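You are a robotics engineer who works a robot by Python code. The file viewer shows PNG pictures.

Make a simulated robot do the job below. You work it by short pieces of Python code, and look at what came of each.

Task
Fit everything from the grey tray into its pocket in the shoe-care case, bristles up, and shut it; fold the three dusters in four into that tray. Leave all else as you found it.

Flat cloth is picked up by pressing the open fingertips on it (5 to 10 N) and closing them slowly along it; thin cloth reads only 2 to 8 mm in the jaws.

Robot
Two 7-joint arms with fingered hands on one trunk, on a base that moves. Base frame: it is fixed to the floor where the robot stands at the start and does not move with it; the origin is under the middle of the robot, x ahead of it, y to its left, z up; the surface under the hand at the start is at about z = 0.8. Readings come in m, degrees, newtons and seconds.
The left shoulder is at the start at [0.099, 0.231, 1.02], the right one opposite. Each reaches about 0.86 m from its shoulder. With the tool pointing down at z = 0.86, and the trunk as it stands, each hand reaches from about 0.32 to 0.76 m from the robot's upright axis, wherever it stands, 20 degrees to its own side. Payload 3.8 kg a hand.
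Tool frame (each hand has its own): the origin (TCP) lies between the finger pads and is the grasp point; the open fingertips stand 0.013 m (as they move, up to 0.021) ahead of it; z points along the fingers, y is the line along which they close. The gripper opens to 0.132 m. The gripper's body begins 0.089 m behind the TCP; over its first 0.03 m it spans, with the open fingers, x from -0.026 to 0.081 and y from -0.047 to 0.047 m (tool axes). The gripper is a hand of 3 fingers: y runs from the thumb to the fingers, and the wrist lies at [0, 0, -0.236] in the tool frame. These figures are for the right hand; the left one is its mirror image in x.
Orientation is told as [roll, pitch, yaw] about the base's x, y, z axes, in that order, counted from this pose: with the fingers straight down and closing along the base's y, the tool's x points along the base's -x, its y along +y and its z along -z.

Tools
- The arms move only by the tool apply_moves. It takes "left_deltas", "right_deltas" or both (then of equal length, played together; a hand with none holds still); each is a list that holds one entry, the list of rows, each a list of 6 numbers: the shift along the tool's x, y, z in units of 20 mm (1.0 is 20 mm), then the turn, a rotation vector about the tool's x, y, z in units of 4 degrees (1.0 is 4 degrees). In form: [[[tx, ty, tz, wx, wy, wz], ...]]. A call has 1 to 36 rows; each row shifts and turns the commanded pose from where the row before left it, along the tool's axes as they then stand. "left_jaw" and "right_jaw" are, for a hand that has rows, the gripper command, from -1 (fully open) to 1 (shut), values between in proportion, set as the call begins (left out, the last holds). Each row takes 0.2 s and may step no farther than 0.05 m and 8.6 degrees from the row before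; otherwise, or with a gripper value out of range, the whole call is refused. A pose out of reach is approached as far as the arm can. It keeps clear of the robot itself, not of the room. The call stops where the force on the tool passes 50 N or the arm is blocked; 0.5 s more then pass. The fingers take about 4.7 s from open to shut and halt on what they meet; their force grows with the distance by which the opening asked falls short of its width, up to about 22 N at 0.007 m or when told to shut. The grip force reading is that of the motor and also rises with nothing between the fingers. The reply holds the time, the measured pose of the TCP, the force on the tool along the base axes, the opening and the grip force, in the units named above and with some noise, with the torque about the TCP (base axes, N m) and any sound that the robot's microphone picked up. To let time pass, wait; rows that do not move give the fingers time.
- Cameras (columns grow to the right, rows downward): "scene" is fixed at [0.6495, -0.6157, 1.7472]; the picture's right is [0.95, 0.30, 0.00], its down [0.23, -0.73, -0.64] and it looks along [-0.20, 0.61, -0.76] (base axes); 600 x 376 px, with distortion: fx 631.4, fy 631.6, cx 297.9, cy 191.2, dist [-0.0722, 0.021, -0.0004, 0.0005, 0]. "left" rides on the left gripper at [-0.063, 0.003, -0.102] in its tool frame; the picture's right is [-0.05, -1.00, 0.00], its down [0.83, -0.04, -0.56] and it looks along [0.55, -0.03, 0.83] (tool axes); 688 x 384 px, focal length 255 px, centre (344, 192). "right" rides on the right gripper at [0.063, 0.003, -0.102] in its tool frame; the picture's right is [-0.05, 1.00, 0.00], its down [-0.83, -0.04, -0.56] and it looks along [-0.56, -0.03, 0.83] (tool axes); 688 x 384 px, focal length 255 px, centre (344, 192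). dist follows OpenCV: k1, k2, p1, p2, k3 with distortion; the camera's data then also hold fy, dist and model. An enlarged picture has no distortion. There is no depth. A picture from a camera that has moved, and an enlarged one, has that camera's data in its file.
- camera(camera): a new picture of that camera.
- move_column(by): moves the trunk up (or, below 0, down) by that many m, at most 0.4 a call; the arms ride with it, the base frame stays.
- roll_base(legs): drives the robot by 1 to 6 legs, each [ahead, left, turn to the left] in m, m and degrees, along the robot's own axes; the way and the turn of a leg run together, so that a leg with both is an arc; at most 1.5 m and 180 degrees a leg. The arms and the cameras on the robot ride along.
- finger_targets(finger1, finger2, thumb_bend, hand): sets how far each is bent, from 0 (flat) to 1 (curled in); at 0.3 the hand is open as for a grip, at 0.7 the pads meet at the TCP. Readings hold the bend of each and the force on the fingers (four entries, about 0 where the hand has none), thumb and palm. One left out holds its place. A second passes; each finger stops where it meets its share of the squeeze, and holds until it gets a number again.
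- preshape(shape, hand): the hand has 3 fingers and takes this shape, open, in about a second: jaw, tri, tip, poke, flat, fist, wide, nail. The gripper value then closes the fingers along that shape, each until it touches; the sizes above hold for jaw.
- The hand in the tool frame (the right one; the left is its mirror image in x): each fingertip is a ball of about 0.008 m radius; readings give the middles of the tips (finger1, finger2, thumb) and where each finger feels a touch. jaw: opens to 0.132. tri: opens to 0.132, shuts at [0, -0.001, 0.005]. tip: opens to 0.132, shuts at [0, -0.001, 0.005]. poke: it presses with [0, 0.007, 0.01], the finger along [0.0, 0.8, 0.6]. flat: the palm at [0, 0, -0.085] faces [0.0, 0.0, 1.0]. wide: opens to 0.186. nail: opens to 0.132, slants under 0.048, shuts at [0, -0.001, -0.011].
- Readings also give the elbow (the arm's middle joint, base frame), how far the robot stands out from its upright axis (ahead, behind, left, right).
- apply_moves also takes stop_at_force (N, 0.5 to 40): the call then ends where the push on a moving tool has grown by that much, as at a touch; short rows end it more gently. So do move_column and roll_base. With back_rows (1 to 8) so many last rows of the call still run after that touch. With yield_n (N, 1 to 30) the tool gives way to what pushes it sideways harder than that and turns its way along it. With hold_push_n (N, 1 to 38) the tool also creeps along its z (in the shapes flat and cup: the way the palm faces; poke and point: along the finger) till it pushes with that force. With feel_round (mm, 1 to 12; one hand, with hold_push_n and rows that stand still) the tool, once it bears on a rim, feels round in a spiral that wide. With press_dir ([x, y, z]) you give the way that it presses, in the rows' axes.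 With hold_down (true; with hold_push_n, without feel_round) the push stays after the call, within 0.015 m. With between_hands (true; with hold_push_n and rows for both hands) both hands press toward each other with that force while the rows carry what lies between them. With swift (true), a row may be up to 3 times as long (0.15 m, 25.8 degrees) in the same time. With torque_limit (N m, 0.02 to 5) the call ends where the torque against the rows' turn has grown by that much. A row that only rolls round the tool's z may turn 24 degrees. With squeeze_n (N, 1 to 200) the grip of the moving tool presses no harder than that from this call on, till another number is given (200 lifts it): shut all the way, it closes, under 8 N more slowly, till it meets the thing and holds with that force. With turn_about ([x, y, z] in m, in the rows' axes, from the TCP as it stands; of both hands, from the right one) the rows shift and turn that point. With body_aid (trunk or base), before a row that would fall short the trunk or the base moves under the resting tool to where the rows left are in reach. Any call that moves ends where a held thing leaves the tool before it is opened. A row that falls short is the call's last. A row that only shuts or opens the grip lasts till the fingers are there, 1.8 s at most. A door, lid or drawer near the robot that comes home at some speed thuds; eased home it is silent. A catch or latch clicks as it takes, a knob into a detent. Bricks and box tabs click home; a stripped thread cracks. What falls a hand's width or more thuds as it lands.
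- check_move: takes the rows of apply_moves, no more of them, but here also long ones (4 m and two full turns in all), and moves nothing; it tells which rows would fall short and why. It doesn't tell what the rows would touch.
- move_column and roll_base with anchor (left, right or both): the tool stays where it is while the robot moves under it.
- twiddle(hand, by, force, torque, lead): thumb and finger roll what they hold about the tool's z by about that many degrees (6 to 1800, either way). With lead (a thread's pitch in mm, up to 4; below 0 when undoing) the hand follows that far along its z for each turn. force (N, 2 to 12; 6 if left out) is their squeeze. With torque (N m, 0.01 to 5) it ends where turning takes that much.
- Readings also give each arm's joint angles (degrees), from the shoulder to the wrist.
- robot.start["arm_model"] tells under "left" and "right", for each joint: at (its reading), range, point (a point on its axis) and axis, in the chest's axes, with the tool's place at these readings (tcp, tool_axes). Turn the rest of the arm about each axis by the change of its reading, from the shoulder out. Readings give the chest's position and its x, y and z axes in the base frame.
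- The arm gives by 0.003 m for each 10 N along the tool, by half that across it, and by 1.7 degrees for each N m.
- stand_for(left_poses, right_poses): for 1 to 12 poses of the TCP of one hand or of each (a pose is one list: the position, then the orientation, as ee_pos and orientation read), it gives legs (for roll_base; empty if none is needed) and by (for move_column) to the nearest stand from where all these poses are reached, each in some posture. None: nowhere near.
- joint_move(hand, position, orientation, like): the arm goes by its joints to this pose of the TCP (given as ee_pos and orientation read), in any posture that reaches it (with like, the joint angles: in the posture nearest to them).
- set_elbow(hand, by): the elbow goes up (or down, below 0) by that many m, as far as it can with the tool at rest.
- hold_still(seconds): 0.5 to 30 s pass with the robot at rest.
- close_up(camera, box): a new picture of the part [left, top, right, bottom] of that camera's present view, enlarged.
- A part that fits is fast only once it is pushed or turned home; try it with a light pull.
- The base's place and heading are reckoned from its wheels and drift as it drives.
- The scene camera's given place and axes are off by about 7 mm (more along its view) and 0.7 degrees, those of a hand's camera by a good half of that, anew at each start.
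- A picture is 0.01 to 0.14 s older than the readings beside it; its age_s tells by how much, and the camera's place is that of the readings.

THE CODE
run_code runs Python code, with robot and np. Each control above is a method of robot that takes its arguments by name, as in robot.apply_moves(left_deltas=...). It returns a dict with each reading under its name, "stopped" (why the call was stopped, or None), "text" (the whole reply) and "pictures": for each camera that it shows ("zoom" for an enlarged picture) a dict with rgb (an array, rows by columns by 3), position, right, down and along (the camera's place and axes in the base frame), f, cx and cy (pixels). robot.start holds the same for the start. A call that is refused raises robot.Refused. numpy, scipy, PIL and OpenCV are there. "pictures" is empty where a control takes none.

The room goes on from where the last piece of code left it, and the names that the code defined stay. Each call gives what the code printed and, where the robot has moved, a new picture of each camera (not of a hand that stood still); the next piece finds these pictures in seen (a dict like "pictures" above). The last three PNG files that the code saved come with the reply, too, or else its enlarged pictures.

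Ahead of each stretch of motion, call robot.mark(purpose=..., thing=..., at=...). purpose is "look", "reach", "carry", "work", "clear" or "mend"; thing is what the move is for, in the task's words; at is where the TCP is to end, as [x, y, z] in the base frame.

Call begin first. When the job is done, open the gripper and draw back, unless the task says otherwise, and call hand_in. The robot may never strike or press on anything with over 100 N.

Request:
begin()

```text
The code runs in /workdir/runs/start0.
clock: 0.0
left_ee_pos: [0.4412, 0.1955, 1.0201]
left_orientation: [-0.3, -0.4, 0.3]
left_ft_force: [0.0, 0.0, 0.0]
left_moment: [0.0, 0.0, 0.0]
left_grip_width: 0.1319
left_grip_force: 0.1
left_shape: jaw
left_bend: [0.3, 0.3, 0.3]
left_finger forces: [0.0, 0.0, 0.0, 0.0, 0.0, 0.0]
left_fingertips: [[-0.012, 0.0738, 0.0053], [0.0124, 0.074, 0.0052], [-0.0005, -0.0745, 0.0039]]
left_joint angles: [155.7, 79.1, -88.7, 107.1, -56.3, 101.2, -27.0]
left_elbow: [0.2859, 0.442, 1.1801]
right_ee_pos: [0.3998, -0.182, 0.9464]
right_orientation: [-0.2, 0.4, -0.1]
right_ft_force: [0.0, 0.0, 0.0]
right_moment: [0.0, 0.0, 0.0]
right_grip_width: 0.1319
right_grip_force: 0.0
right_shape: jaw
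right_bend: [0.3, 0.3, 0.3]
right_finger forces: [0.1, 0.0, 0.0, 0.0, 0.1, 0.1]
right_fingertips: [[0.0128, 0.0742, 0.0045], [-0.0122, 0.0752, 0.0054], [-0.0002, -0.0749, 0.0044]]
right_joint angles: [139.3, 81.2, -75.4, 123.3, 119.1, -96.7, -15.0]
right_elbow: [0.2989, -0.458, 1.1352]
trunk travel left (down, up): [-0.302, 0.179]
robot x, y, heading: [-0.0012, -0.0042, -0.3]
stands out: [0.53, 0.29, 0.51, 0.52]
chest position: [0.0547, 0.0, 1.0041]
chest axes: [[0.8446, 0.0, -0.5353], [0.0, 1.0, 0.0], [0.5353, 0.0, 0.8446]]
at 0 s; pictures: scene, right, left
```

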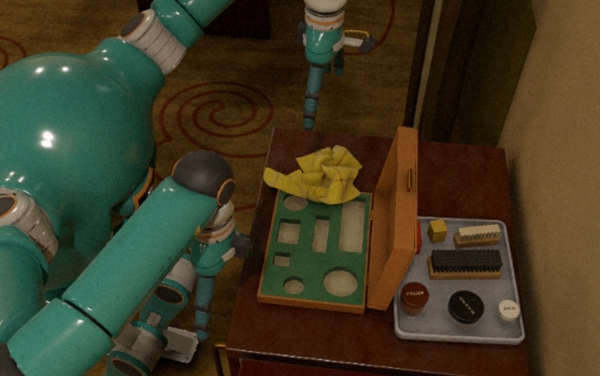

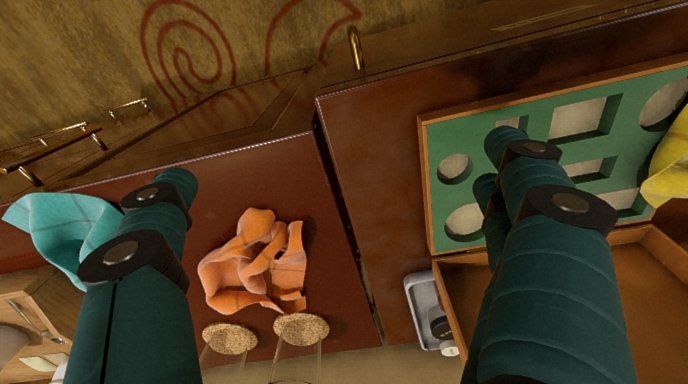

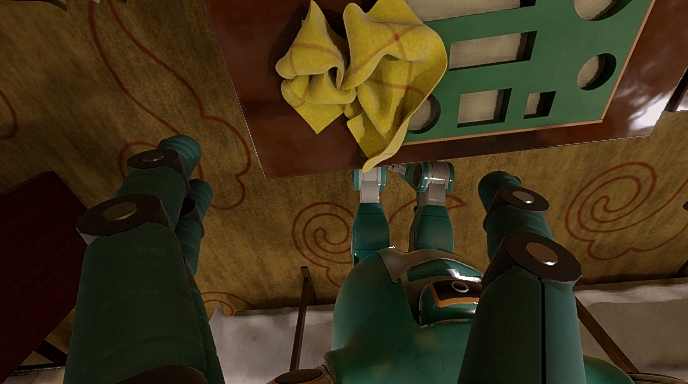

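```python
import json
print(robot.start.keys())
for k,v in robot.start['pictures'].items():
    print(k,{a:(b if a!='rgb' else b.shape) for a,b in v.items()})
print(robot.start['arm_model'])
from PIL import Image
def save(p,name,s=1):
    im=Image.fromarray(np.asarray(p['rgb']).astype(np.uint8))
    if s!=1: im=im.resize((int(im.width*s),int(im.height*s)),Image.LANCZOS)
    im.save(name)
z1=robot.close_up(camera='scene',box=[380,190,540,350])
z2=robot.close_up(camera='scene',box=[240,120,440,330])
print(z1['text'])
print({a:(b if a!='rgb' else b.shape) for a,b in z1['pictures']['zoom'].items()})
```

```text
dict_keys(['stopped', 'text', 'clock', 'left_ee_pos', 'left_orientation', 'left_ft_force', 'left_moment', 'left_grip_width', 'left_grip_force', 'left_shape', 'left_bend', 'left_finger forces', 'left_fingertips', 'left_joint angles', 'left_elbow', 'right_ee_pos', 'right_orientation', 'right_ft_force', 'right_moment', 'right_grip_width', 'right_grip_force', 'right_shape', 'right_bend', 'right_finger forces', 'right_fingertips', 'right_joint angles', 'right_elbow', 'trunk travel left (down, up)', 'robot x, y, heading', 'stands out', 'chest position', 'chest axes', 'pictures', 'arm_model'])
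scene {'position': array([ 0.6495, -0.6157,  1.7472]), 'right': array([0.9526, 0.3043, 0.    ]), 'down': array([ 0.2327, -0.7283, -0.6445]), 'along': array([-0.1961,  0.614 , -0.7646]), 'f': 631.4, 'cx': 297.9, 'cy': 191.2, 'fy': 631.6, 'dist': array([-0.0722,  0.021 , -0.0004,  0.0005,  0.    ]), 'model': 'radial', 'age_s': 0.055, 'rgb': (376, 600, 3)}
right {'position': array([ 0.3374, -0.1791,  1.0493]), 'right': array([ 0.0534,  0.9986, -0.0032]), 'down': array([ 0.8342, -0.0429,  0.5499]), 'along': array([ 0.549 , -0.0321, -0.8353]), 'f': 254.9, 'cx': 344.0, 'cy': 192.0, 'age_s': 0.045, 'rgb': (384, 688, 3)}
left {'position': array([0.5037, 0.1994, 1.123 ]), 'right': array([ 0.0579, -0.9984,  0.0053]), 'down': array([-0.8339, -0.0454,  0.5502]), 'along': array([-0.549 , -0.0363, -0.8351]), 'f': 254.9, 'cx': 344.0, 'cy': 192.0, 'age_s': 0.019, 'rgb': (384, 688, 3)}
{'left': {'at': [155.68, 79.09, -88.73, 107.13, -56.26, 101.24, -27.01], 'range': [[-66.0, 170.0], [-23.0, 147.0], [-147.0, 147.0], [2.0, 144.0], [-164.0, 164.0], [-115.0, 115.0], [-172.0, 172.0]], 'point': [[0.02, 0.1739, 0.0], [0.0284, 0.2314, 0.0372], [0.0472, 0.3006, 0.1021], [0.1011, 0.4418, 0.2723], [0.1353, 0.3731, 0.336], [0.1901, 0.197, 0.4193], [0.2199, 0.1967, 0.373]], 'axis': [[0.0, -0.9553, -0.2955], [-0.9112, -0.1217, 0.3935], [-0.194, -0.7159, -0.6707], [0.9191, 0.1065, -0.3794], [-0.2707, 0.8703, -0.4114], [0.7486, 0.459, 0.4784], [-0.5409, 0.0055, 0.8411]], 'slides': [False, False, False, False, False, False, False], 'tcp': [0.3179, 0.1957, 0.2205], 'tool_axes': [[-0.8411, -0.0054, -0.5408], [-0.0015, 1.0, -0.0075], [0.5409, -0.0055, -0.8411]]}, 'right': {'at': [139.25, 81.23, -75.43, 123.26, 119.12, -96.73, -14.99], 'range': [[-66.0, 170.0], [-23.0, 147.0], [-147.0, 147.0], [2.0, 144.0],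 [-164.0, 164.0], [-115.0, 115.0], [-172.0, 172.0]], 'point': [[0.02, -0.1739, 0.0], [0.0333, -0.2323, 0.0342], [0.0609, -0.3059, 0.0906], [0.1366, -0.4585, 0.2416], [0.1649, -0.3755, 0.289], [0.1971, -0.1813, 0.3363], [0.2262, -0.1815, 0.2896]], 'axis': [[0.0, -0.9553, 0.2955], [0.7576, -0.1929, -0.6236], [0.2857, -0.761, 0.5825], [-0.8808, 0.0309, 0.4724], [0.159, 0.9592, 0.2337], [0.8182, -0.2605, 0.5125], [0.5301, -0.0034, -0.848]], 'slides': [False, False, False, False, False, False, False], 'tcp': [0.3224, -0.1821, 0.1359], 'tool_axes': [[-0.848, 0.0019, -0.5301], [0.0034, 1.0, -0.0019], [0.5301, -0.0034, -0.848]]}}
2.32 times; it has an f, cx and cy of its own
{'position': array([ 0.6495, -0.6157,  1.7472]), 'right': array([0.9526, 0.3043, 0.    ]), 'down': array([ 0.2327, -0.7283, -0.6445]), 'along': array([-0.1961,  0.614 , -0.7646]), 'f': 1464.9, 'cx': -80.3, 'cy': 2.6, 'age_s': 0.055, 'rgb': (377, 600, 3)}
at 0 s; pictures: 002_zoom.png, 003_zoom.png
```

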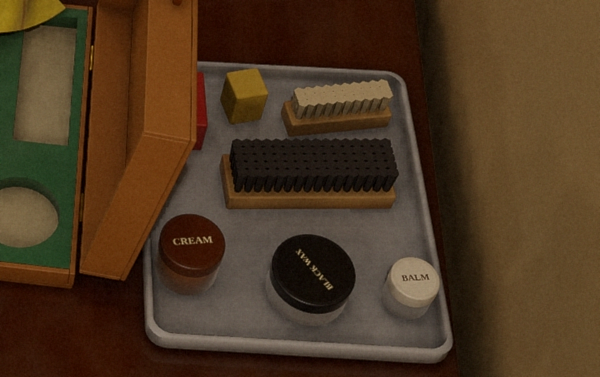

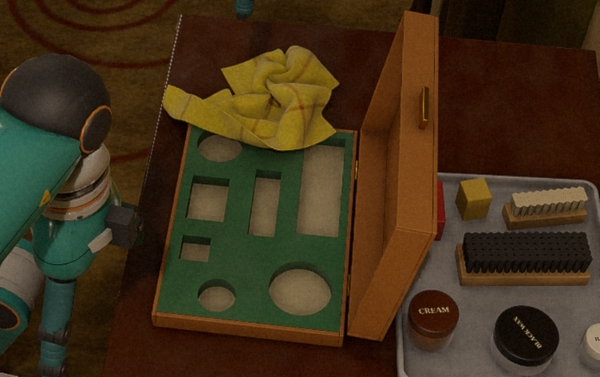

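```python
r=robot.camera(camera='right'); l=robot.camera(camera='left'); s=robot.camera(camera='scene')
R0=r['pictures']['right'];L0=l['pictures']['left'];S0=s['pictures']['scene']
save(R0,'r0.png',2);save(L0,'l0.png',2);save(S0,'s0.png',2.4)
```

```text
at 0 s; pictures: r0.png, l0.png, s0.png
```

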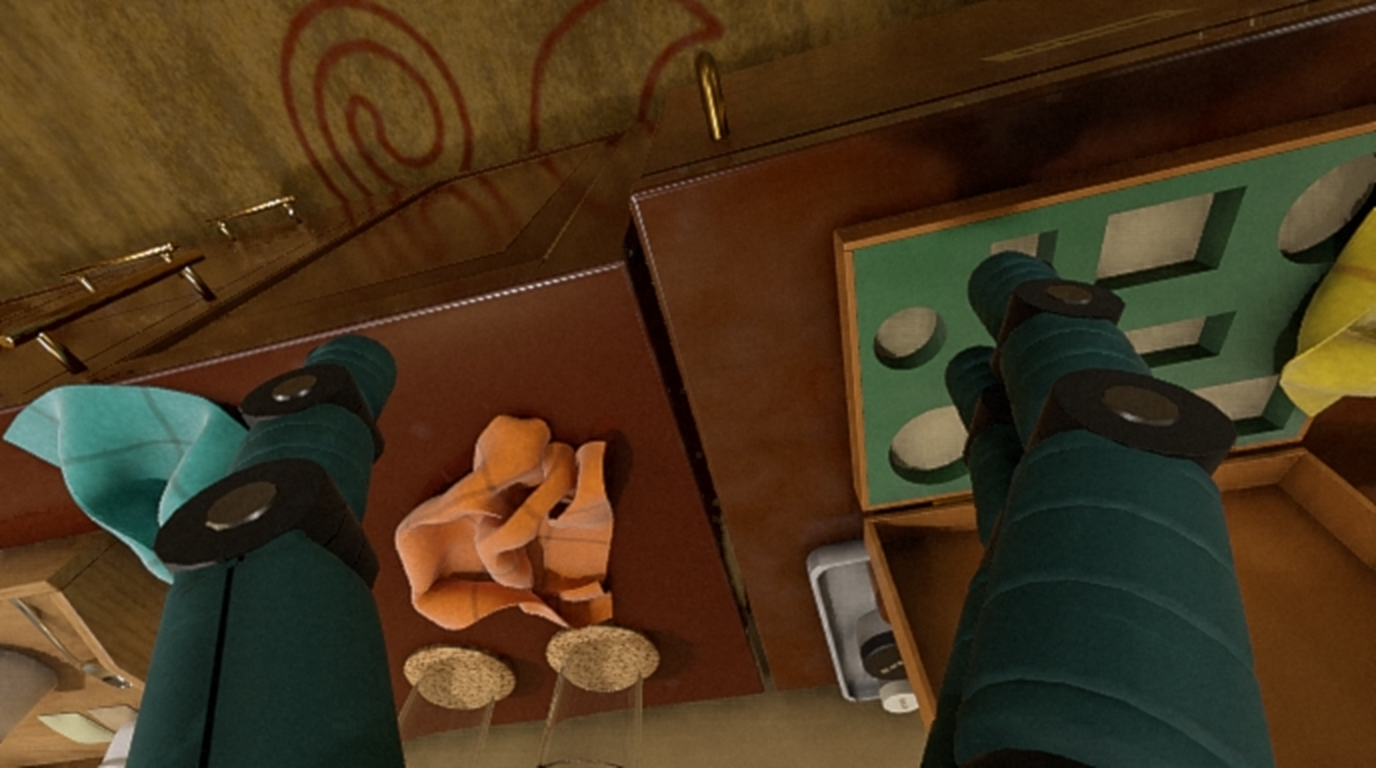

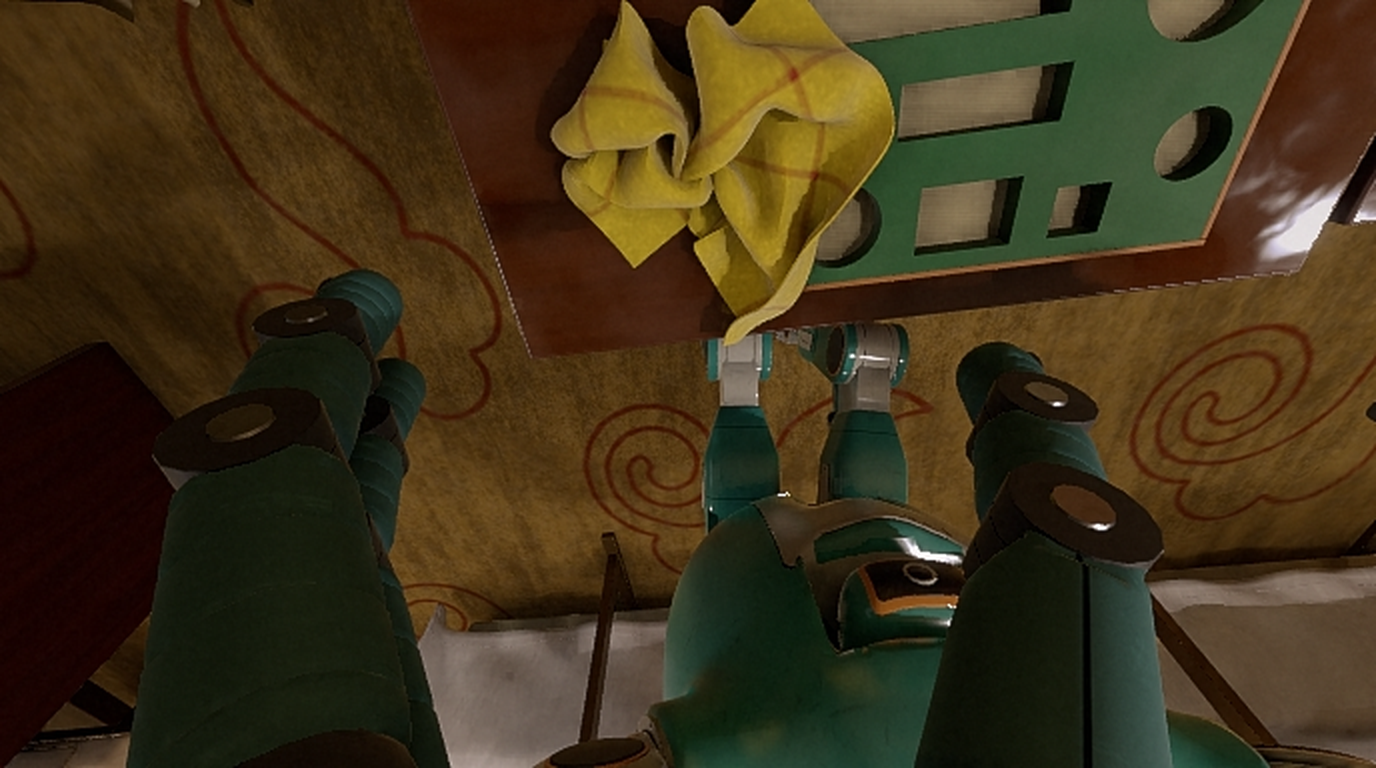

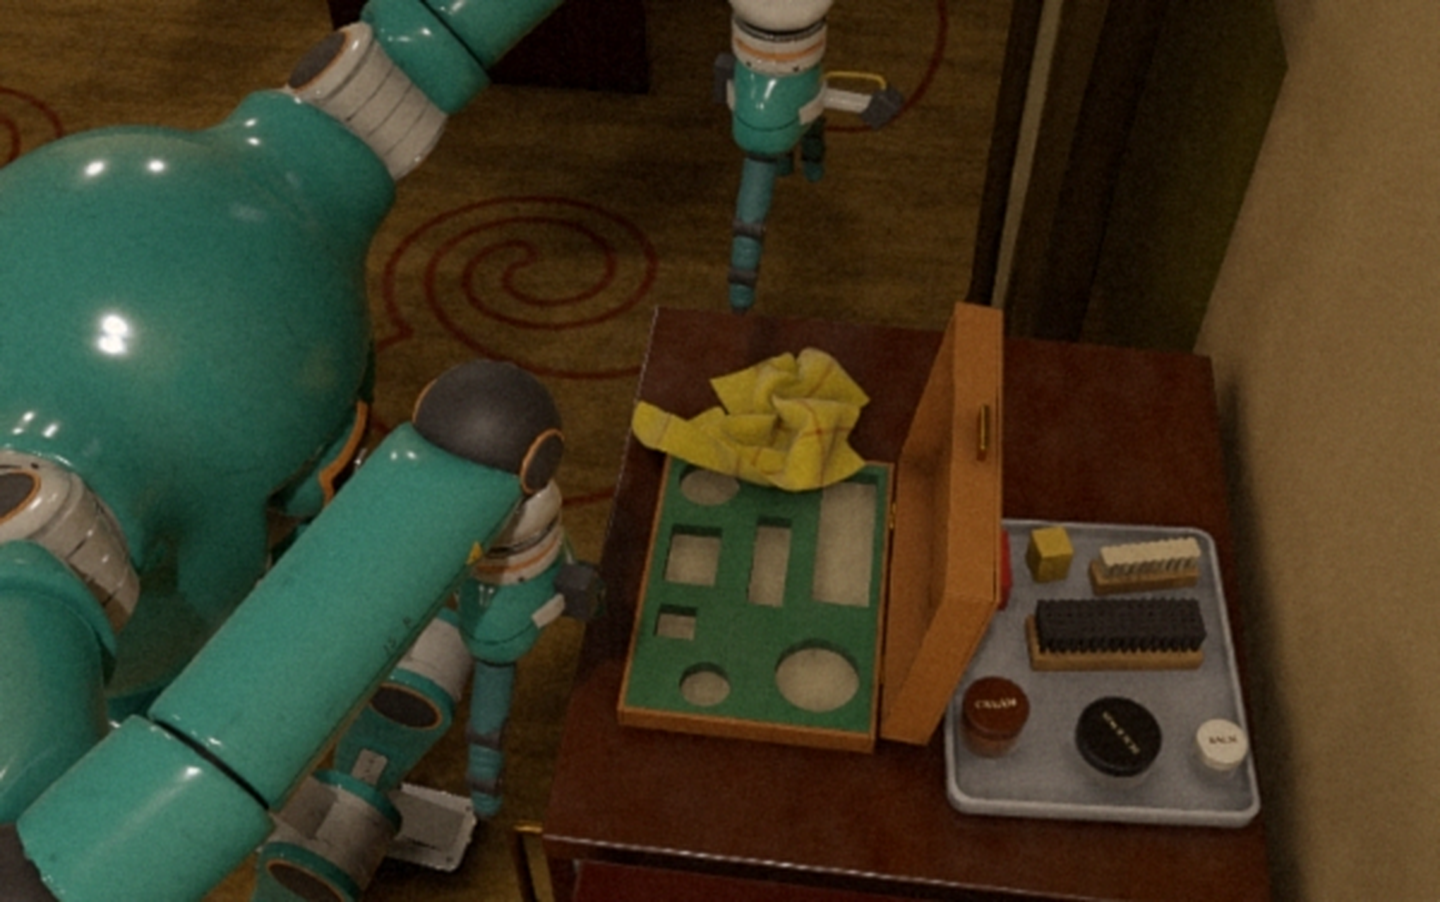

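```python
import cv2
from scipy.spatial.transform import Rotation as Rot
np.set_printoptions(precision=4,suppress=True,linewidth=160)
def ray(p,u,v):
    fy=p.get('fy',p['f'])
    if 'dist' in p and p['dist'] is not None:
        K=np.array([[p['f'],0,p['cx']],[0,fy,p['cy']],[0,0,1.]])
        x,y=cv2.undistortPoints(np.array([[[u,v]]],float),K,np.array(p['dist'],float))[0,0]
    else:
        x=(u-p['cx'])/p['f'];y=(v-p['cy'])/fy
    d=np.array(p['along'])+x*np.array(p['right'])+y*np.array(p['down'])
    return np.array(p['position'],float),d/np.linalg.norm(d)
def onz(p,u,v,z):
    o,d=ray(p,u,v);return o+d*(z-o[2])/d[2]
def proj(p,P):
    P=np.atleast_2d(np.array(P,float))-np.array(p['position'])
    X=np.c_[P@p['right'],P@p['down'],P@p['along']]
    x=X[:,0]/X[:,2];y=X[:,1]/X[:,2]
    if 'dist' in p and p['dist'] is not None:
        k1,k2,p1,p2,k3=p['dist'];r2=x*x+y*y;rad=1+k1*r2+k2*r2**2+k3*r2**3
        x,y=x*rad+2*p1*x*y+p2*(r2+2*x*x),y*rad+p1*(r2+2*y*y)+2*p2*x*y
    return np.c_[x*p['f']+p['cx'],y*p.get('fy',p['f'])+p['cy']].squeeze()
def tri(*obs):
    A=np.zeros((3,3));b=np.zeros(3);rs=[]
    for p,u,v in obs:
        o,d=ray(p,u,v);M=np.eye(3)-np.outer(d,d);A+=M;b+=M@o;rs.append((o,M))
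    X=np.linalg.solve(A,b)
    return X,[round(float(np.linalg.norm(M@(X-o))),4) for o,M in rs]
S=lambda u,v:(S0,u/2.4,v/2.4);Rr=lambda u,v:(R0,u/2,v/2);Ll=lambda u,v:(L0,u/2,v/2)
print('table near right',tri(S(543,832),Rr(633,197),Ll(1298,271)))
print('table near left',tri(S(657,309),Ll(531,357)))
print('case near right top',tri(S(618,712),Rr(835,233),Ll(1207,244)))
print('case far right top',tri(S(874,741),Rr(862,512)))
print('sq pocket corners',tri(S(673,523),Ll(918,187),Rr(1247,187)),tri(S(722,527),Ll(918,187)))
for nm,(u,v) in dict(tfl=(1210,356),tnl=(657,309),tnr=(543,832),tfr=(1268,895)).items(): print(nm,onz(*S(u,v),0.8))
```

```text
table near right (array([ 0.3986, -0.2094,  0.803 ]), [0.0019, 0.0047, 0.0062])
table near left (array([0.3011, 0.3053, 0.7892]), [0.001, 0.001])
case near right top (array([ 0.4174, -0.1172,  0.8211]), [0.0028, 0.0072, 0.0067])
case far right top (array([ 0.5945, -0.0804,  0.8182]), [0.0001, 0.0001])
sq pocket corners (array([0.4148, 0.061 , 0.8117]), [0.0159, 0.0289, 0.0135]) (array([0.442 , 0.0636, 0.8214]), [0.0038, 0.0038])
tfl [0.7829 0.3885 0.8   ]
tnl [0.3041 0.2958 0.8   ]
tnr [ 0.3961 -0.2068  0.8   ]
tfr [ 0.8728 -0.1048  0.8   ]
at 0 s; pictures: none, as the robot has not moved
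```

```python
from PIL import ImageDraw
TH=np.radians(10.4);U=np.array([np.cos(TH),np.sin(TH),0]);V=np.array([-np.sin(TH),np.cos(TH),0]);Z=np.array([0,0,1.])
def uv(P): P=np.array(P,float);return np.array([P@U,P@V,P[2]])
def xy(u,v,z): return u*U+v*V+z*Z
def ortho(p,z,ur,vr,res=0.001,grid=0.05,name=None,gain=1.0):
    # picture: up = +u (away), left = +v
    us=np.arange(ur[1],ur[0],-res);vs=np.arange(vr[1],vr[0],-res)
    UU,VV=np.meshgrid(us,vs,indexing='ij')
    P=UU[...,None]*U+VV[...,None]*V+z*Z
    Pf=P.reshape(-1,3)
    q=proj(p,Pf).reshape(UU.shape+(2,)).astype(np.float32)
    beh=((Pf-np.array(p['position']))@p['along']).reshape(UU.shape)<0.01
    q[beh]=-100
    im=cv2.remap(np.asarray(p['rgb']).astype(np.uint8),q[...,0],q[...,1],cv2.INTER_CUBIC)
    if gain!=1: im=(255*(im/255.)**(1/gain)).astype(np.uint8)
    im=Image.fromarray(im);d=ImageDraw.Draw(im,'RGBA')
    if grid:
        for u in np.arange(np.ceil(ur[0]/grid)*grid,ur[1],grid):
            y=(ur[1]-u)/res;d.line([(0,y),(im.width,y)],fill=(255,255,255,60));d.text((2,y),'%.2f'%u,fill=(255,255,0,255))
        for v in np.arange(np.ceil(vr[0]/grid)*grid,vr[1],grid):
            x=(vr[1]-v)/res;d.line([(x,0),(x,im.height)],fill=(255,255,255,60));d.text((x+2,2),'%.2f'%v,fill=(0,255,255,255))
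    if name: im.save(name)
    return im
ortho(S0,0.8,(0.3,0.9),(-0.35,0.3),0.0007,name='o1.png',gain=1.5)
ortho(R0,0.8,(0.25,0.95),(-1.0,0.1),0.001,name='o2.png',gain=1.5)
ortho(L0,0.8,(0.25,0.65),(-0.35,0.3),0.0007,name='o3.png',gain=1.5)
```

```text
at 0 s; pictures: o1.png, o2.png, o3.png
```

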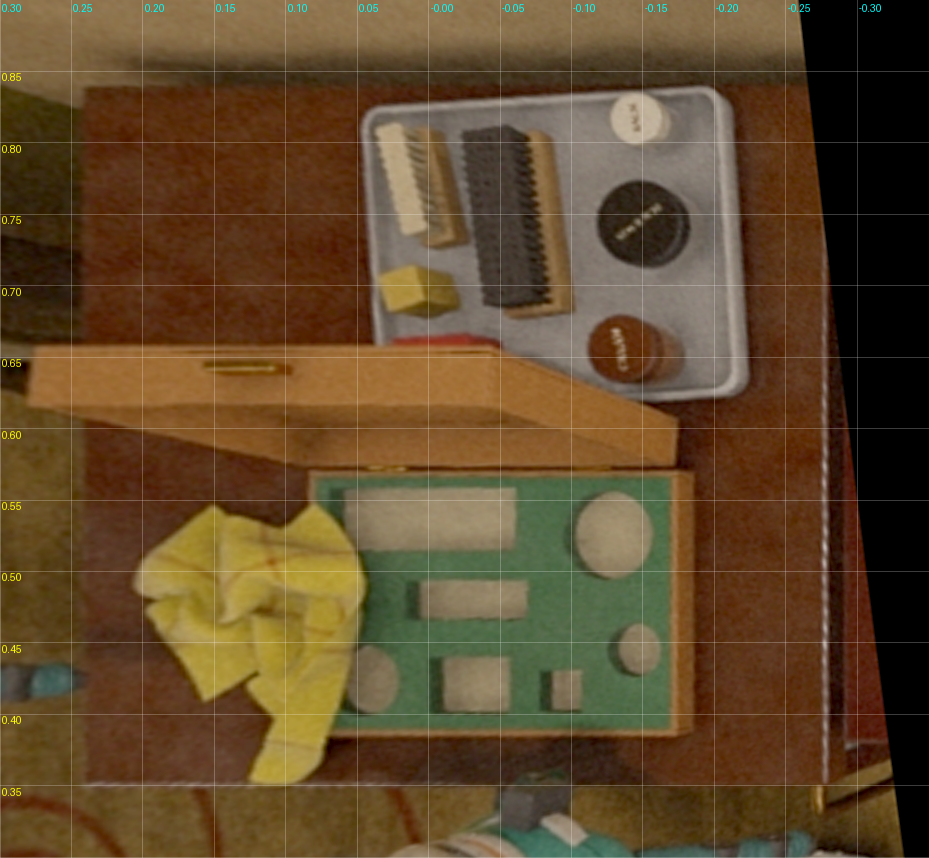

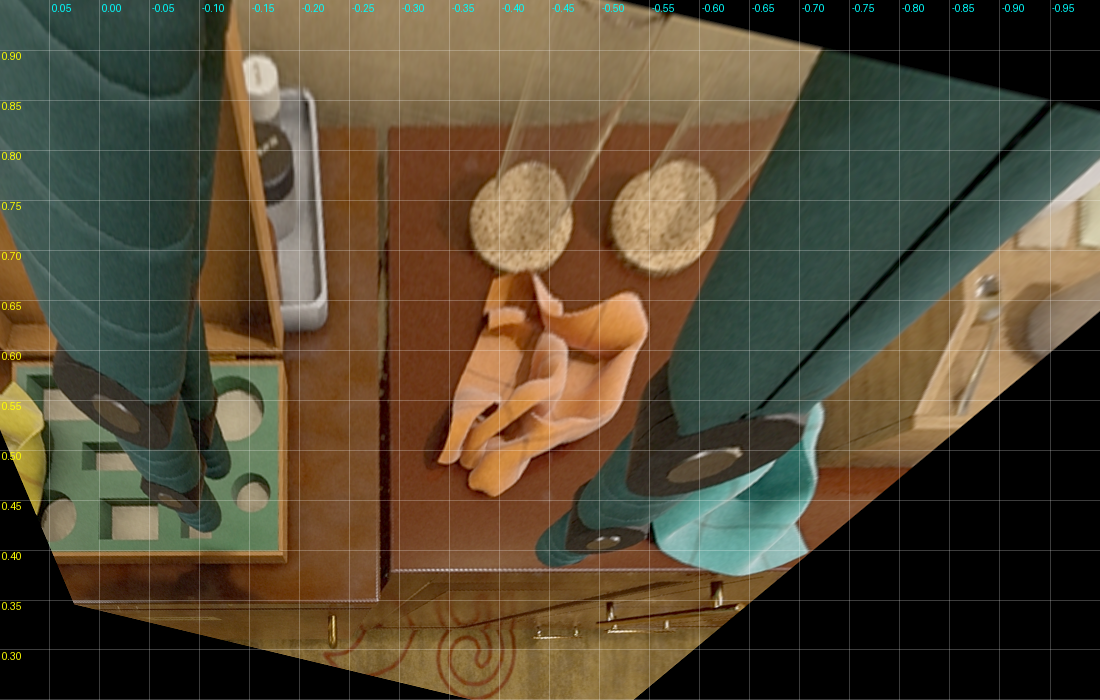

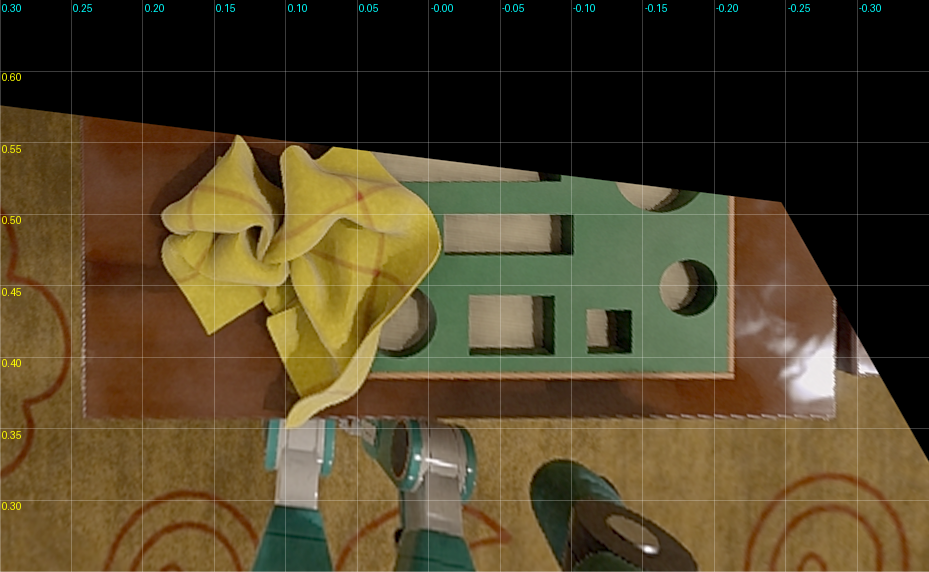

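```python
def zoom(cam,box): return robot.close_up(camera=cam,box=list(box))['pictures']['zoom']
def zavg(cam,box,n=4):
    ps=[zoom(cam,box) for i in range(n)]
    p=dict(ps[0]);p['rgb']=np.mean([np.asarray(q['rgb'],float) for q in ps],0);return p
def show(p,name,s=2,gain=1.4,grid=50):
    a=np.asarray(p['rgb'],float)
    a=(255*(np.clip(a,0,255)/255.)**(1/gain)).astype(np.uint8)
    im=Image.fromarray(a).resize((int(a.shape[1]*s),int(a.shape[0]*s)),Image.BICUBIC)
    im.save(name);return im
ZA=zavg('scene',[385,205,485,268]);ZB=zavg('scene',[425,210,525,273]);ZC=zavg('scene',[385,265,530,350])
show(ZA,'a.png');show(ZB,'b.png');show(ZC,'c.png')
for p in (ZA,ZB,ZC): print(p['f'],p['cx'],p['cy'],p['rgb'].shape)
```

```text
3742.7 -517.1 -82.0 (377, 600, 3)
3718.9 -751.0 -110.8 (377, 600, 3)
2560.8 -354.2 -288.2 (377, 600, 3)
at 0 s; pictures: a.png, b.png, c.png
```

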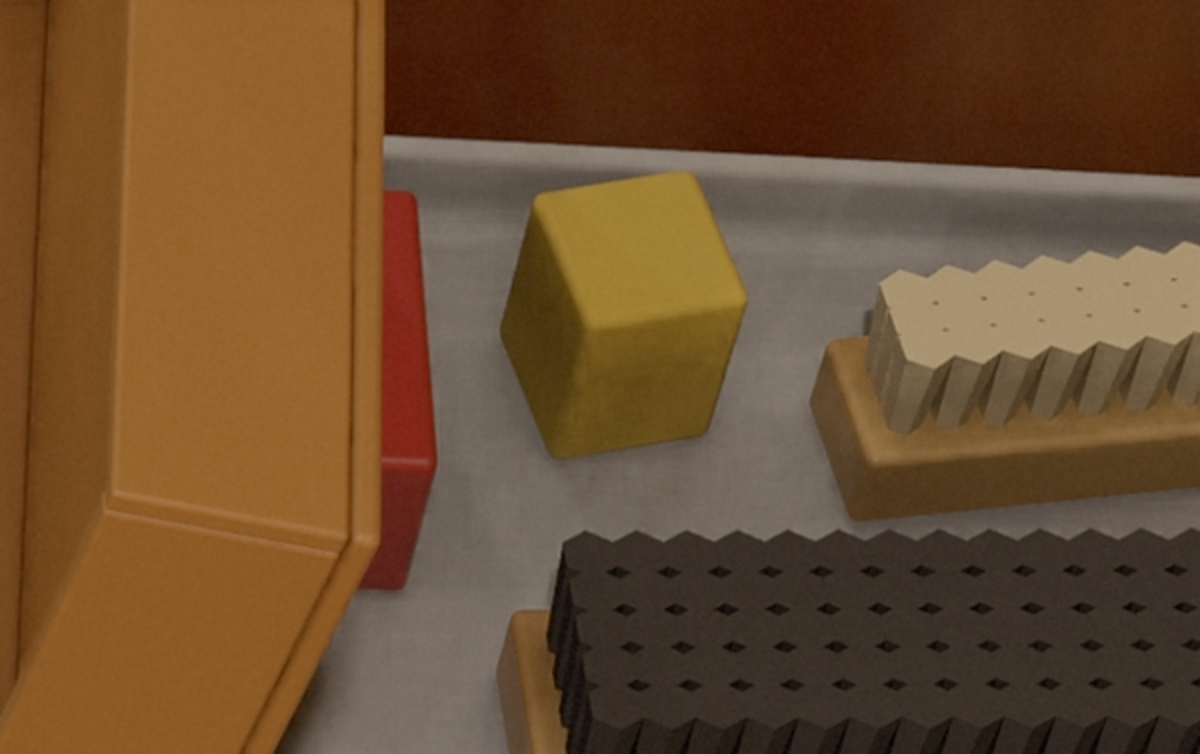

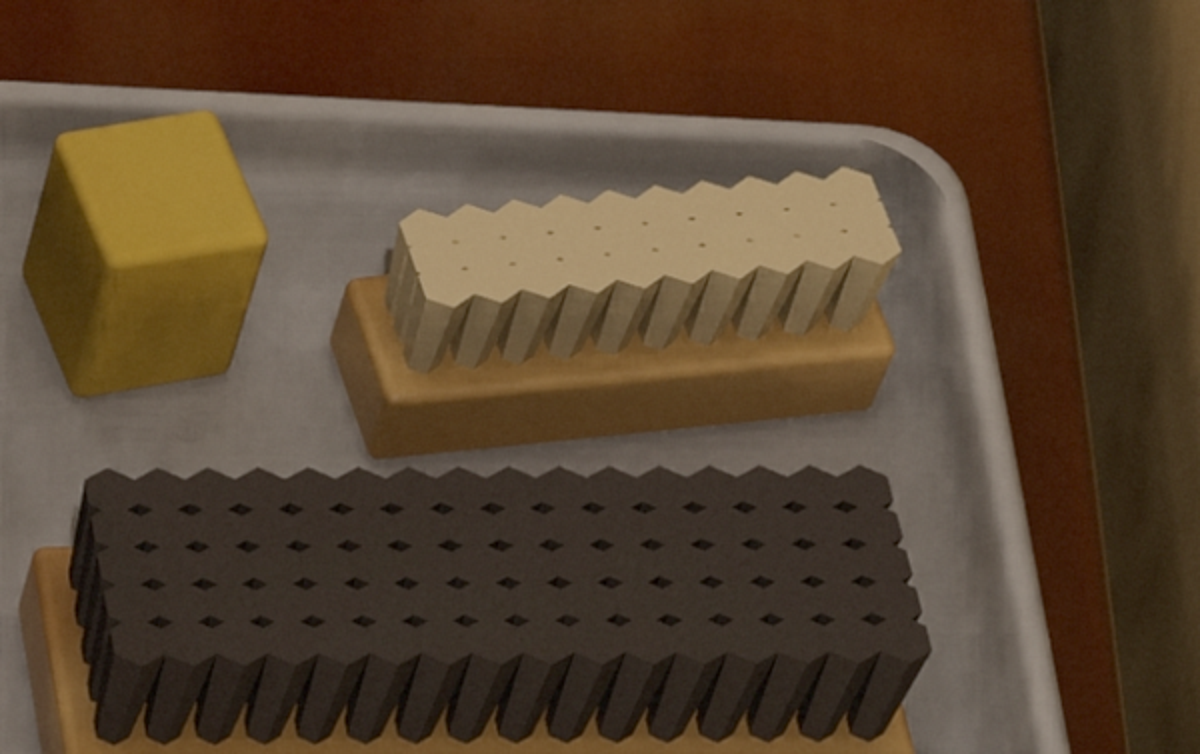

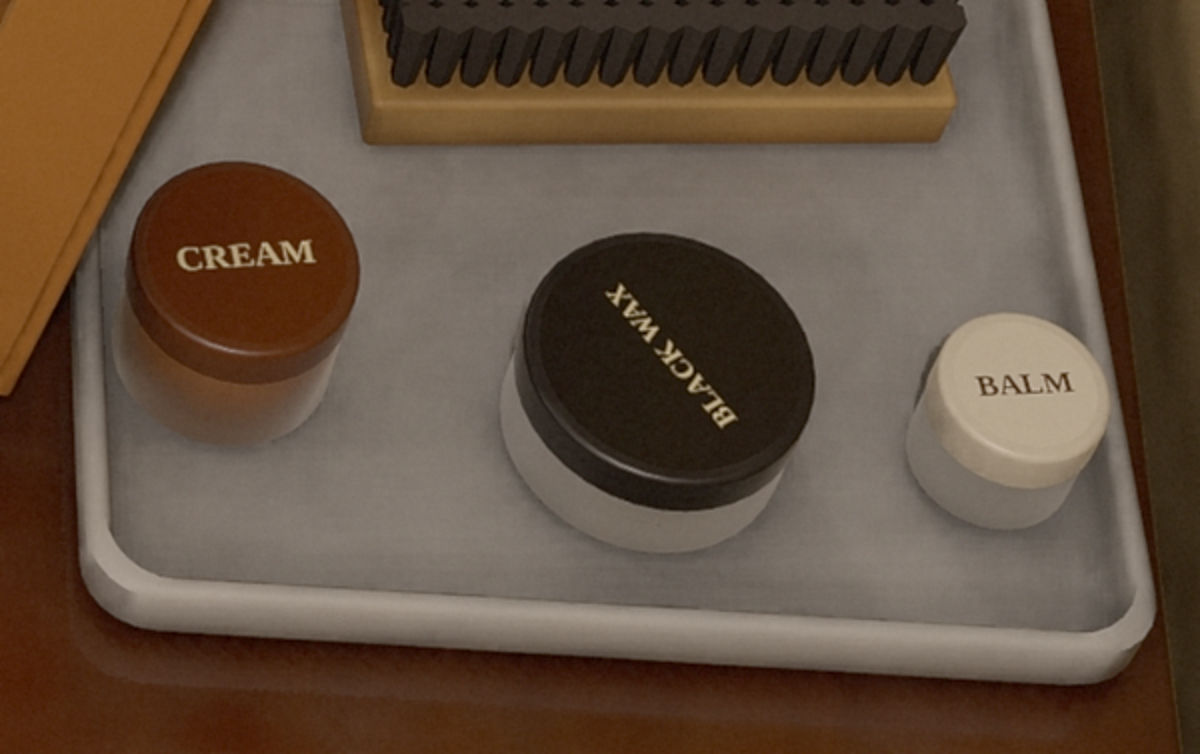

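```python
def vert(p,b,t,z0,s=2):
    B=onz(p,b[0]/s,b[1]/s,z0)
    o,d=ray(p,t[0]/s,t[1]/s)
    k=np.dot(B[:2]-o[:2],d[:2])/np.dot(d[:2],d[:2]);T=o+k*d
    return uv(B),round(T[2]-z0,4),round(np.linalg.norm(T[:2]-B[:2]),4)
z0=0.803
print('yellow',vert(ZA,(555,460),(588,333),z0),vert(ZA,(708,434),(747,298),z0),vert(ZA,(500,333),(535,196),z0))
print('red',vert(ZA,(404,589),(437,463),z0))
print('sbrush',vert(ZB,(373,459),(389,405),z0),vert(ZB,(872,407),(893,352),z0),vert(ZB,(331,342),(349,281),z0))
print('lbrush',vert(ZC,(363,145),(373,112),z0),vert(ZC,(940,141),(957,104),z0))
def P2(p,pts,z,s=2): return np.array([uv(onz(p,a/s,b/s,z)) for a,b in pts])
def rect(c):
    c=np.array(c)[:,:2];e=[np.linalg.norm(c[(i+1)%4]-c[i]) for i in range(4)]
    d=(c[1]-c[0])+(c[2]-c[3]);return c.mean(0),np.round(e,4),round(np.degrees(np.arctan2(d[1],d[0])),1)
print('yellow top',rect(P2(ZA,[(588,333),(747,298),(693,170),(535,196)],z0+0.034)))
print('red top',P2(ZA,[(437,463),(415,192)],z0+0.034))
print('sb top',rect(P2(ZB,[(430,309),(902,252),(868,166),(400,213)],z0+0.034)))
print('lb top',rect(P2(ZB,[(113,664),(931,660),(886,468),(86,472)],z0+0.034)))
for nm,pts in dict(cream=[(131,260),(360,262),(240,162),(250,358)],wax=[(524,355),(816,370),(650,233),(680,486)],balm=[(939,380),(1110,392),(1010,313),(1035,462)]).items():
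    for h in (0.03,0.034,0.04):
        q=P2(ZC,pts,z0+h);print(nm,h,q.mean(0),np.linalg.norm(q[0]-q[1]),np.linalg.norm(q[2]-q[3]))
print('bottoms',P2(ZC,[(230,446),(665,553),(1005,529)],z0))
ZD=zavg('scene',[250,240,400,334]);ZE=zavg('scene',[255,170,405,264]);ZF=zavg('scene',[340,115,480,203])
show(ZD,'a.png');show(ZE,'b.png');show(ZF,'c.png')
```

```text
yellow (array([ 0.6854, -0.0269,  0.803 ]), np.float64(0.0328), np.float64(0.0004)) (array([ 0.7089, -0.019 ,  0.803 ]), np.float64(0.035), np.float64(0.0003)) (array([ 0.677 , -0.0036,  0.803 ]), np.float64(0.0351), np.float64(0.0002))
red (array([ 0.6624, -0.0541,  0.803 ]), np.float64(0.033), np.float64(0.0001))
sbrush (array([ 0.7305, -0.0326,  0.803 ]), np.float64(0.0142), np.float64(0.0003)) (array([ 0.8076, -0.0129,  0.803 ]), np.float64(0.0144), np.float64(0.0003)) (array([ 0.7248, -0.011 ,  0.803 ]), np.float64(0.0159), np.float64(0.0002))
lbrush (array([ 0.6813, -0.1056,  0.803 ]), np.float64(0.0131), np.float64(0.0)) (array([ 0.8047, -0.0888,  0.803 ]), np.float64(0.0147), np.float64(0.0))
yellow top (array([ 0.6929, -0.0107]), array([0.0258, 0.0248, 0.0254, 0.0263]), np.float64(20.4))
red top [[ 0.6623 -0.0548  0.837 ]
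 [ 0.6589 -0.0042  0.837 ]]
sb top (array([ 0.7665, -0.0101]), array([0.0743, 0.0165, 0.0738, 0.0181]), np.float64(14.9))
lb top (array([ 0.7417, -0.0742]), array([0.1191, 0.0339, 0.1189, 0.0339]), np.float64(7.7))
cream 0.03 [ 0.6523 -0.1561  0.833 ] 0.04693219943960286 0.04637972276808678
cream 0.034 [ 0.6517 -0.1586  0.837 ] 0.04672685181571483 0.04617679245625956
cream 0.04 [ 0.6509 -0.1623  0.843 ] 0.046418830379882745 0.0458723969885189
wax 0.03 [ 0.7372 -0.1687  0.833 ] 0.058550964349185046 0.05815716477002684
wax 0.034 [ 0.7362 -0.1711  0.837 ] 0.058294779862861676 0.0579027033183969
wax 0.04 [ 0.7349 -0.1747  0.843 ] 0.05791050313337686 0.057521011140951914
balm 0.03 [ 0.8081 -0.1657  0.833 ] 0.03397734542919789 0.03397376430722592
balm 0.034 [ 0.8068 -0.1681  0.837 ] 0.033828680605617834 0.03382511515252345
balm 0.04 [ 0.805  -0.1718  0.843 ] 0.03360568337024787 0.033602141420470015
bottoms [[ 0.6536 -0.1824  0.803 ]
 [ 0.7416 -0.1957  0.803 ]
 [ 0.8106 -0.1814  0.803 ]]
at 0 s; pictures: a.png, b.png, c.png
```

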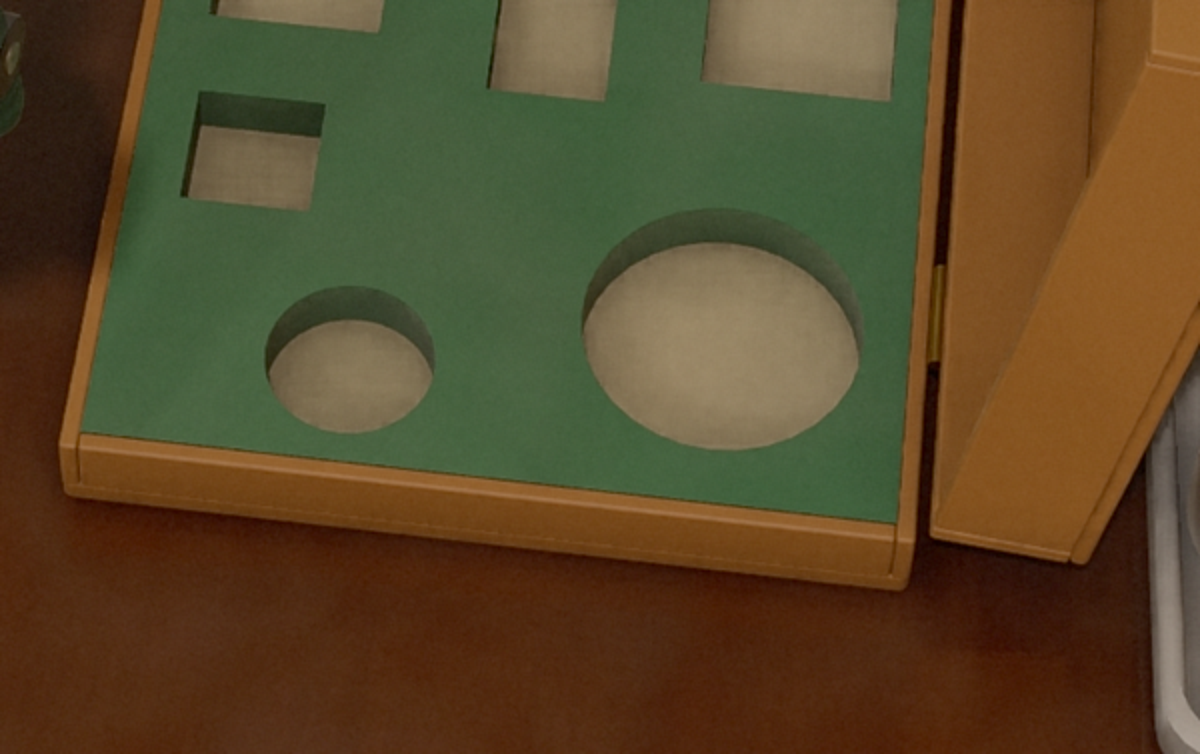

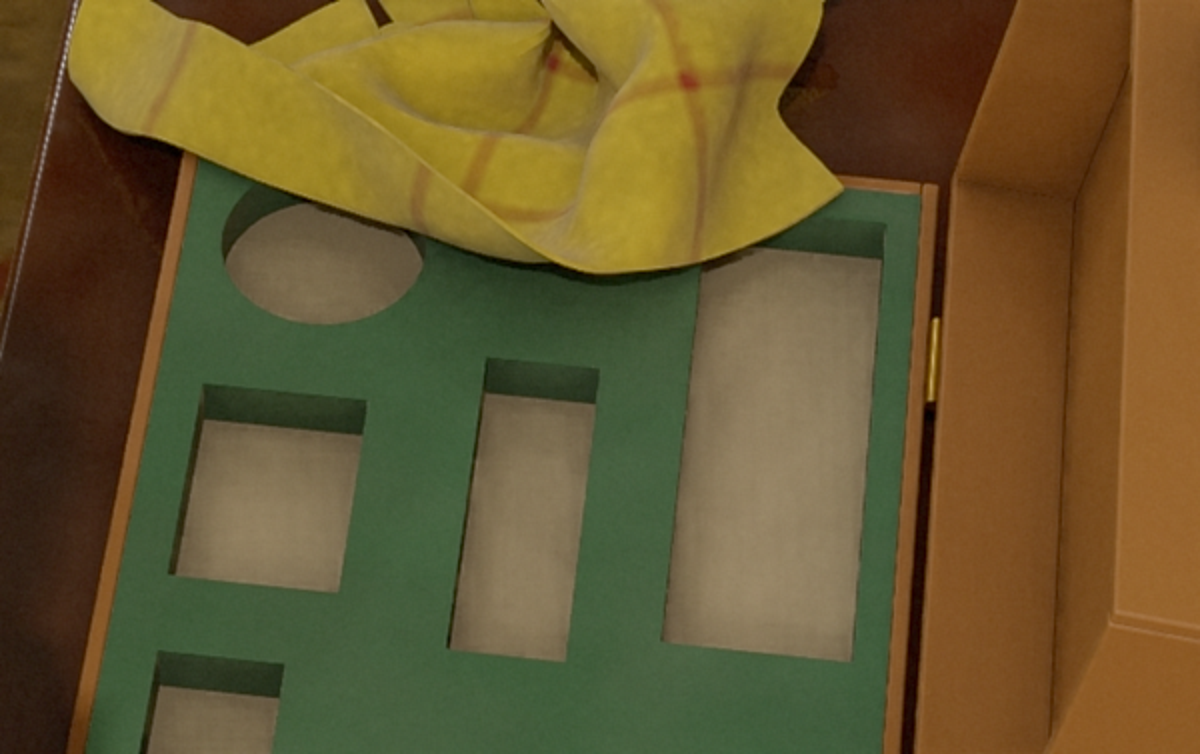

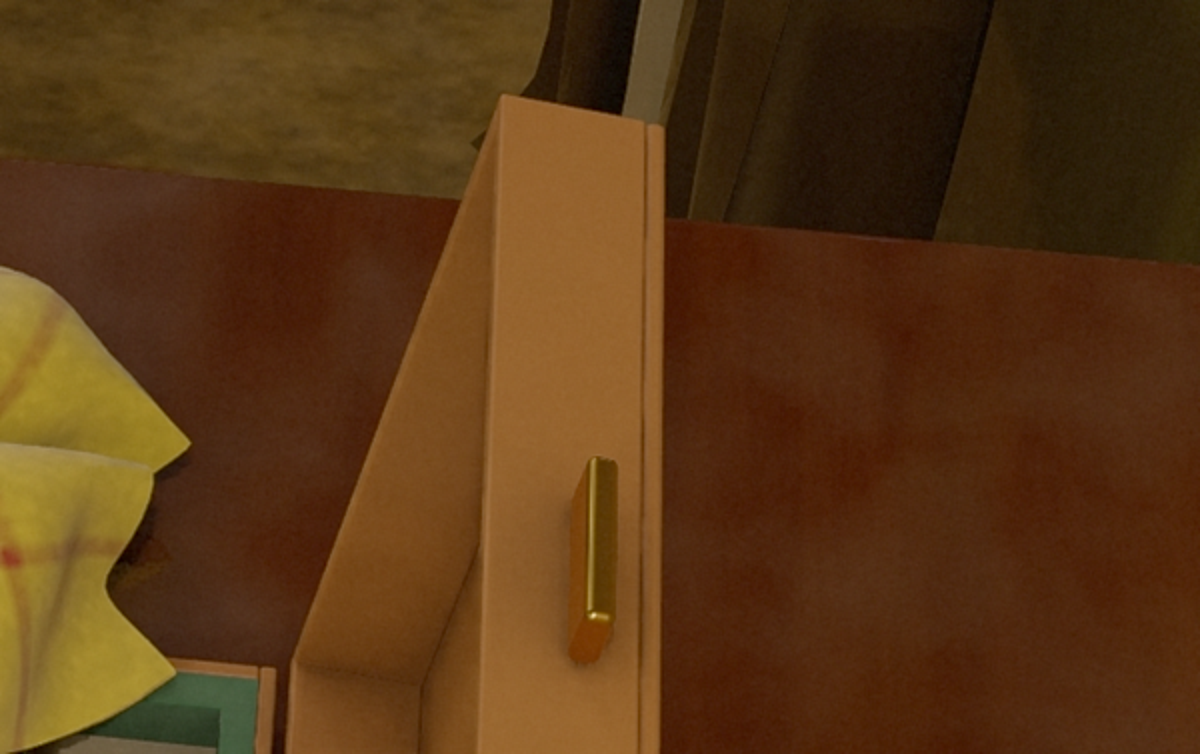

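```python
print('case h',vert(ZD,(66,494),(59,440),0.8),vert(ZD,(906,589),(913,540),0.8))
print('pocket depth',vert(ZD,(321,137),(326,104),0.804),vert(ZE,(363,435),(367,401),0.804),vert(ZE,(882,259),(886,224),0.804))
zf=0.818
PK={}
PK['yellow']=rect(P2(ZD,[(180,198),(311,210),(326,104),(198,91)],zf))
PK['red']=rect(P2(ZE,[(168,574),(338,592),(367,401),(203,384)],zf))
PK['sb']=rect(P2(ZE,[(446,649),(566,662),(600,368),(486,358)],zf))
PK['lb']=rect(P2(ZE,[(662,641),(852,661),(886,224),(704,208)],zf))
for k in PK: print(k,PK[k])
def circ(q):
    q=np.array(q)[:,:2];A=np.c_[2*q,np.ones(len(q))];s=np.linalg.lstsq(A,(q**2).sum(1),rcond=None)[0]
    return s[:2],2*np.sqrt(s[2]+s[:2]@s[:2])
print('balm',circ(P2(ZD,[(264,360),(436,361),(350,286),(348,433)],zf)))
print('wax',circ(P2(ZD,[(581,328),(863,335),(720,208),(725,450)],zf)))
print('cream',circ(P2(ZE,[(221,247),(425,255),(325,325),(250,190)],zf)))
print('case top corners',P2(ZD,[(59,440),(913,542)],0.819),P2(ZE,[(938,185)],0.819))
# lid: corners on the plane of the right side
def onv(p,u,v,vv,s=2):
    o,d=ray(p,u/s,v/s);return uv(o+d*(vv-o@V)/(d@V))
vr=P2(ZD,[(913,542)],0.819)[0][1];vl=P2(ZE,[(938,185)],0.819)[0][1]
print('lid right',onv(ZD,930,538,vr),onv(ZD,1086,565,vr),onv(ZA,106,510,vr),onv(ZA,376,550,vr))
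print('lid left',onv(ZF,502,95,vl),onv(ZF,664,126,vl),onv(ZF,292,660,vl))
vm=(vr+vl)/2
for vv in (vm-0.02,vm-0.025): print('tab',onv(ZF,585,663,vv),onv(ZF,600,618,vv),onv(ZF,603,458,2*vm-vv))
ZY=zavg('left',[255,0,455,180]);show(ZY,'a.png',s=2.5)
ZO=zavg('right',[180,195,340,325]);show(ZO,'b.png',s=2.5)
ZT=zavg('right',[0,170,160,300]);show(ZT,'c.png',s=2.5)
```

```text
case h (array([ 0.3899, -0.1856,  0.8   ]), np.float64(0.0225), np.float64(0.0004)) (array([ 0.5705, -0.1856,  0.8   ]), np.float64(0.0206), np.float64(0.0002))
pocket depth (array([ 0.4323, -0.0899,  0.804 ]), np.float64(0.0131), np.float64(0.0012)) (array([ 0.4415, -0.0143,  0.804 ]), np.float64(0.0131), np.float64(0.0009)) (array([0.5591, 0.0545, 0.804 ]), np.float64(0.0132), np.float64(0.0001))
yellow (array([ 0.4193, -0.1047]), array([0.0291, 0.0284, 0.0289, 0.0288]), np.float64(0.7))
red (array([ 0.4233, -0.0421]), array([0.0387, 0.0546, 0.0385, 0.0547]), np.float64(-0.1))
sb (array([ 0.482 , -0.0402]), array([0.0269, 0.0836, 0.0267, 0.0831]), np.float64(0.4))
lb (array([ 0.5374, -0.01  ]), array([0.0425, 0.1273, 0.0436, 0.1268]), np.float64(0.4))
balm (array([ 0.4476, -0.1553]), np.float64(0.03689745382540002))
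wax (array([ 0.5263, -0.1371]), np.float64(0.061028463008757326))
cream (array([0.4263, 0.0304]), np.float64(0.04886654777039679))
case top corners [[ 0.389  -0.1837  0.819 ]
 [ 0.5704 -0.1851  0.819 ]] [[0.5706 0.0668 0.819 ]]
lid right [ 0.5738 -0.1851  0.8214] [ 0.6067 -0.1851  0.8176] [ 0.5986 -0.1851  0.998 ] [ 0.6315 -0.1851  0.9955]
lid left [0.5991 0.0668 1.0011] [0.6318 0.0668 0.9965] [0.5739 0.0668 0.8222]
tab [ 0.6178 -0.0792  1.0003] [ 0.6188 -0.0792  1.013 ] [ 0.619  -0.0392  1.0121]
tab [ 0.6171 -0.0842  1.0061] [ 0.6181 -0.0842  1.0187] [ 0.6196 -0.0342  1.0067]
at 0 s; pictures: a.png, b.png, c.png
```

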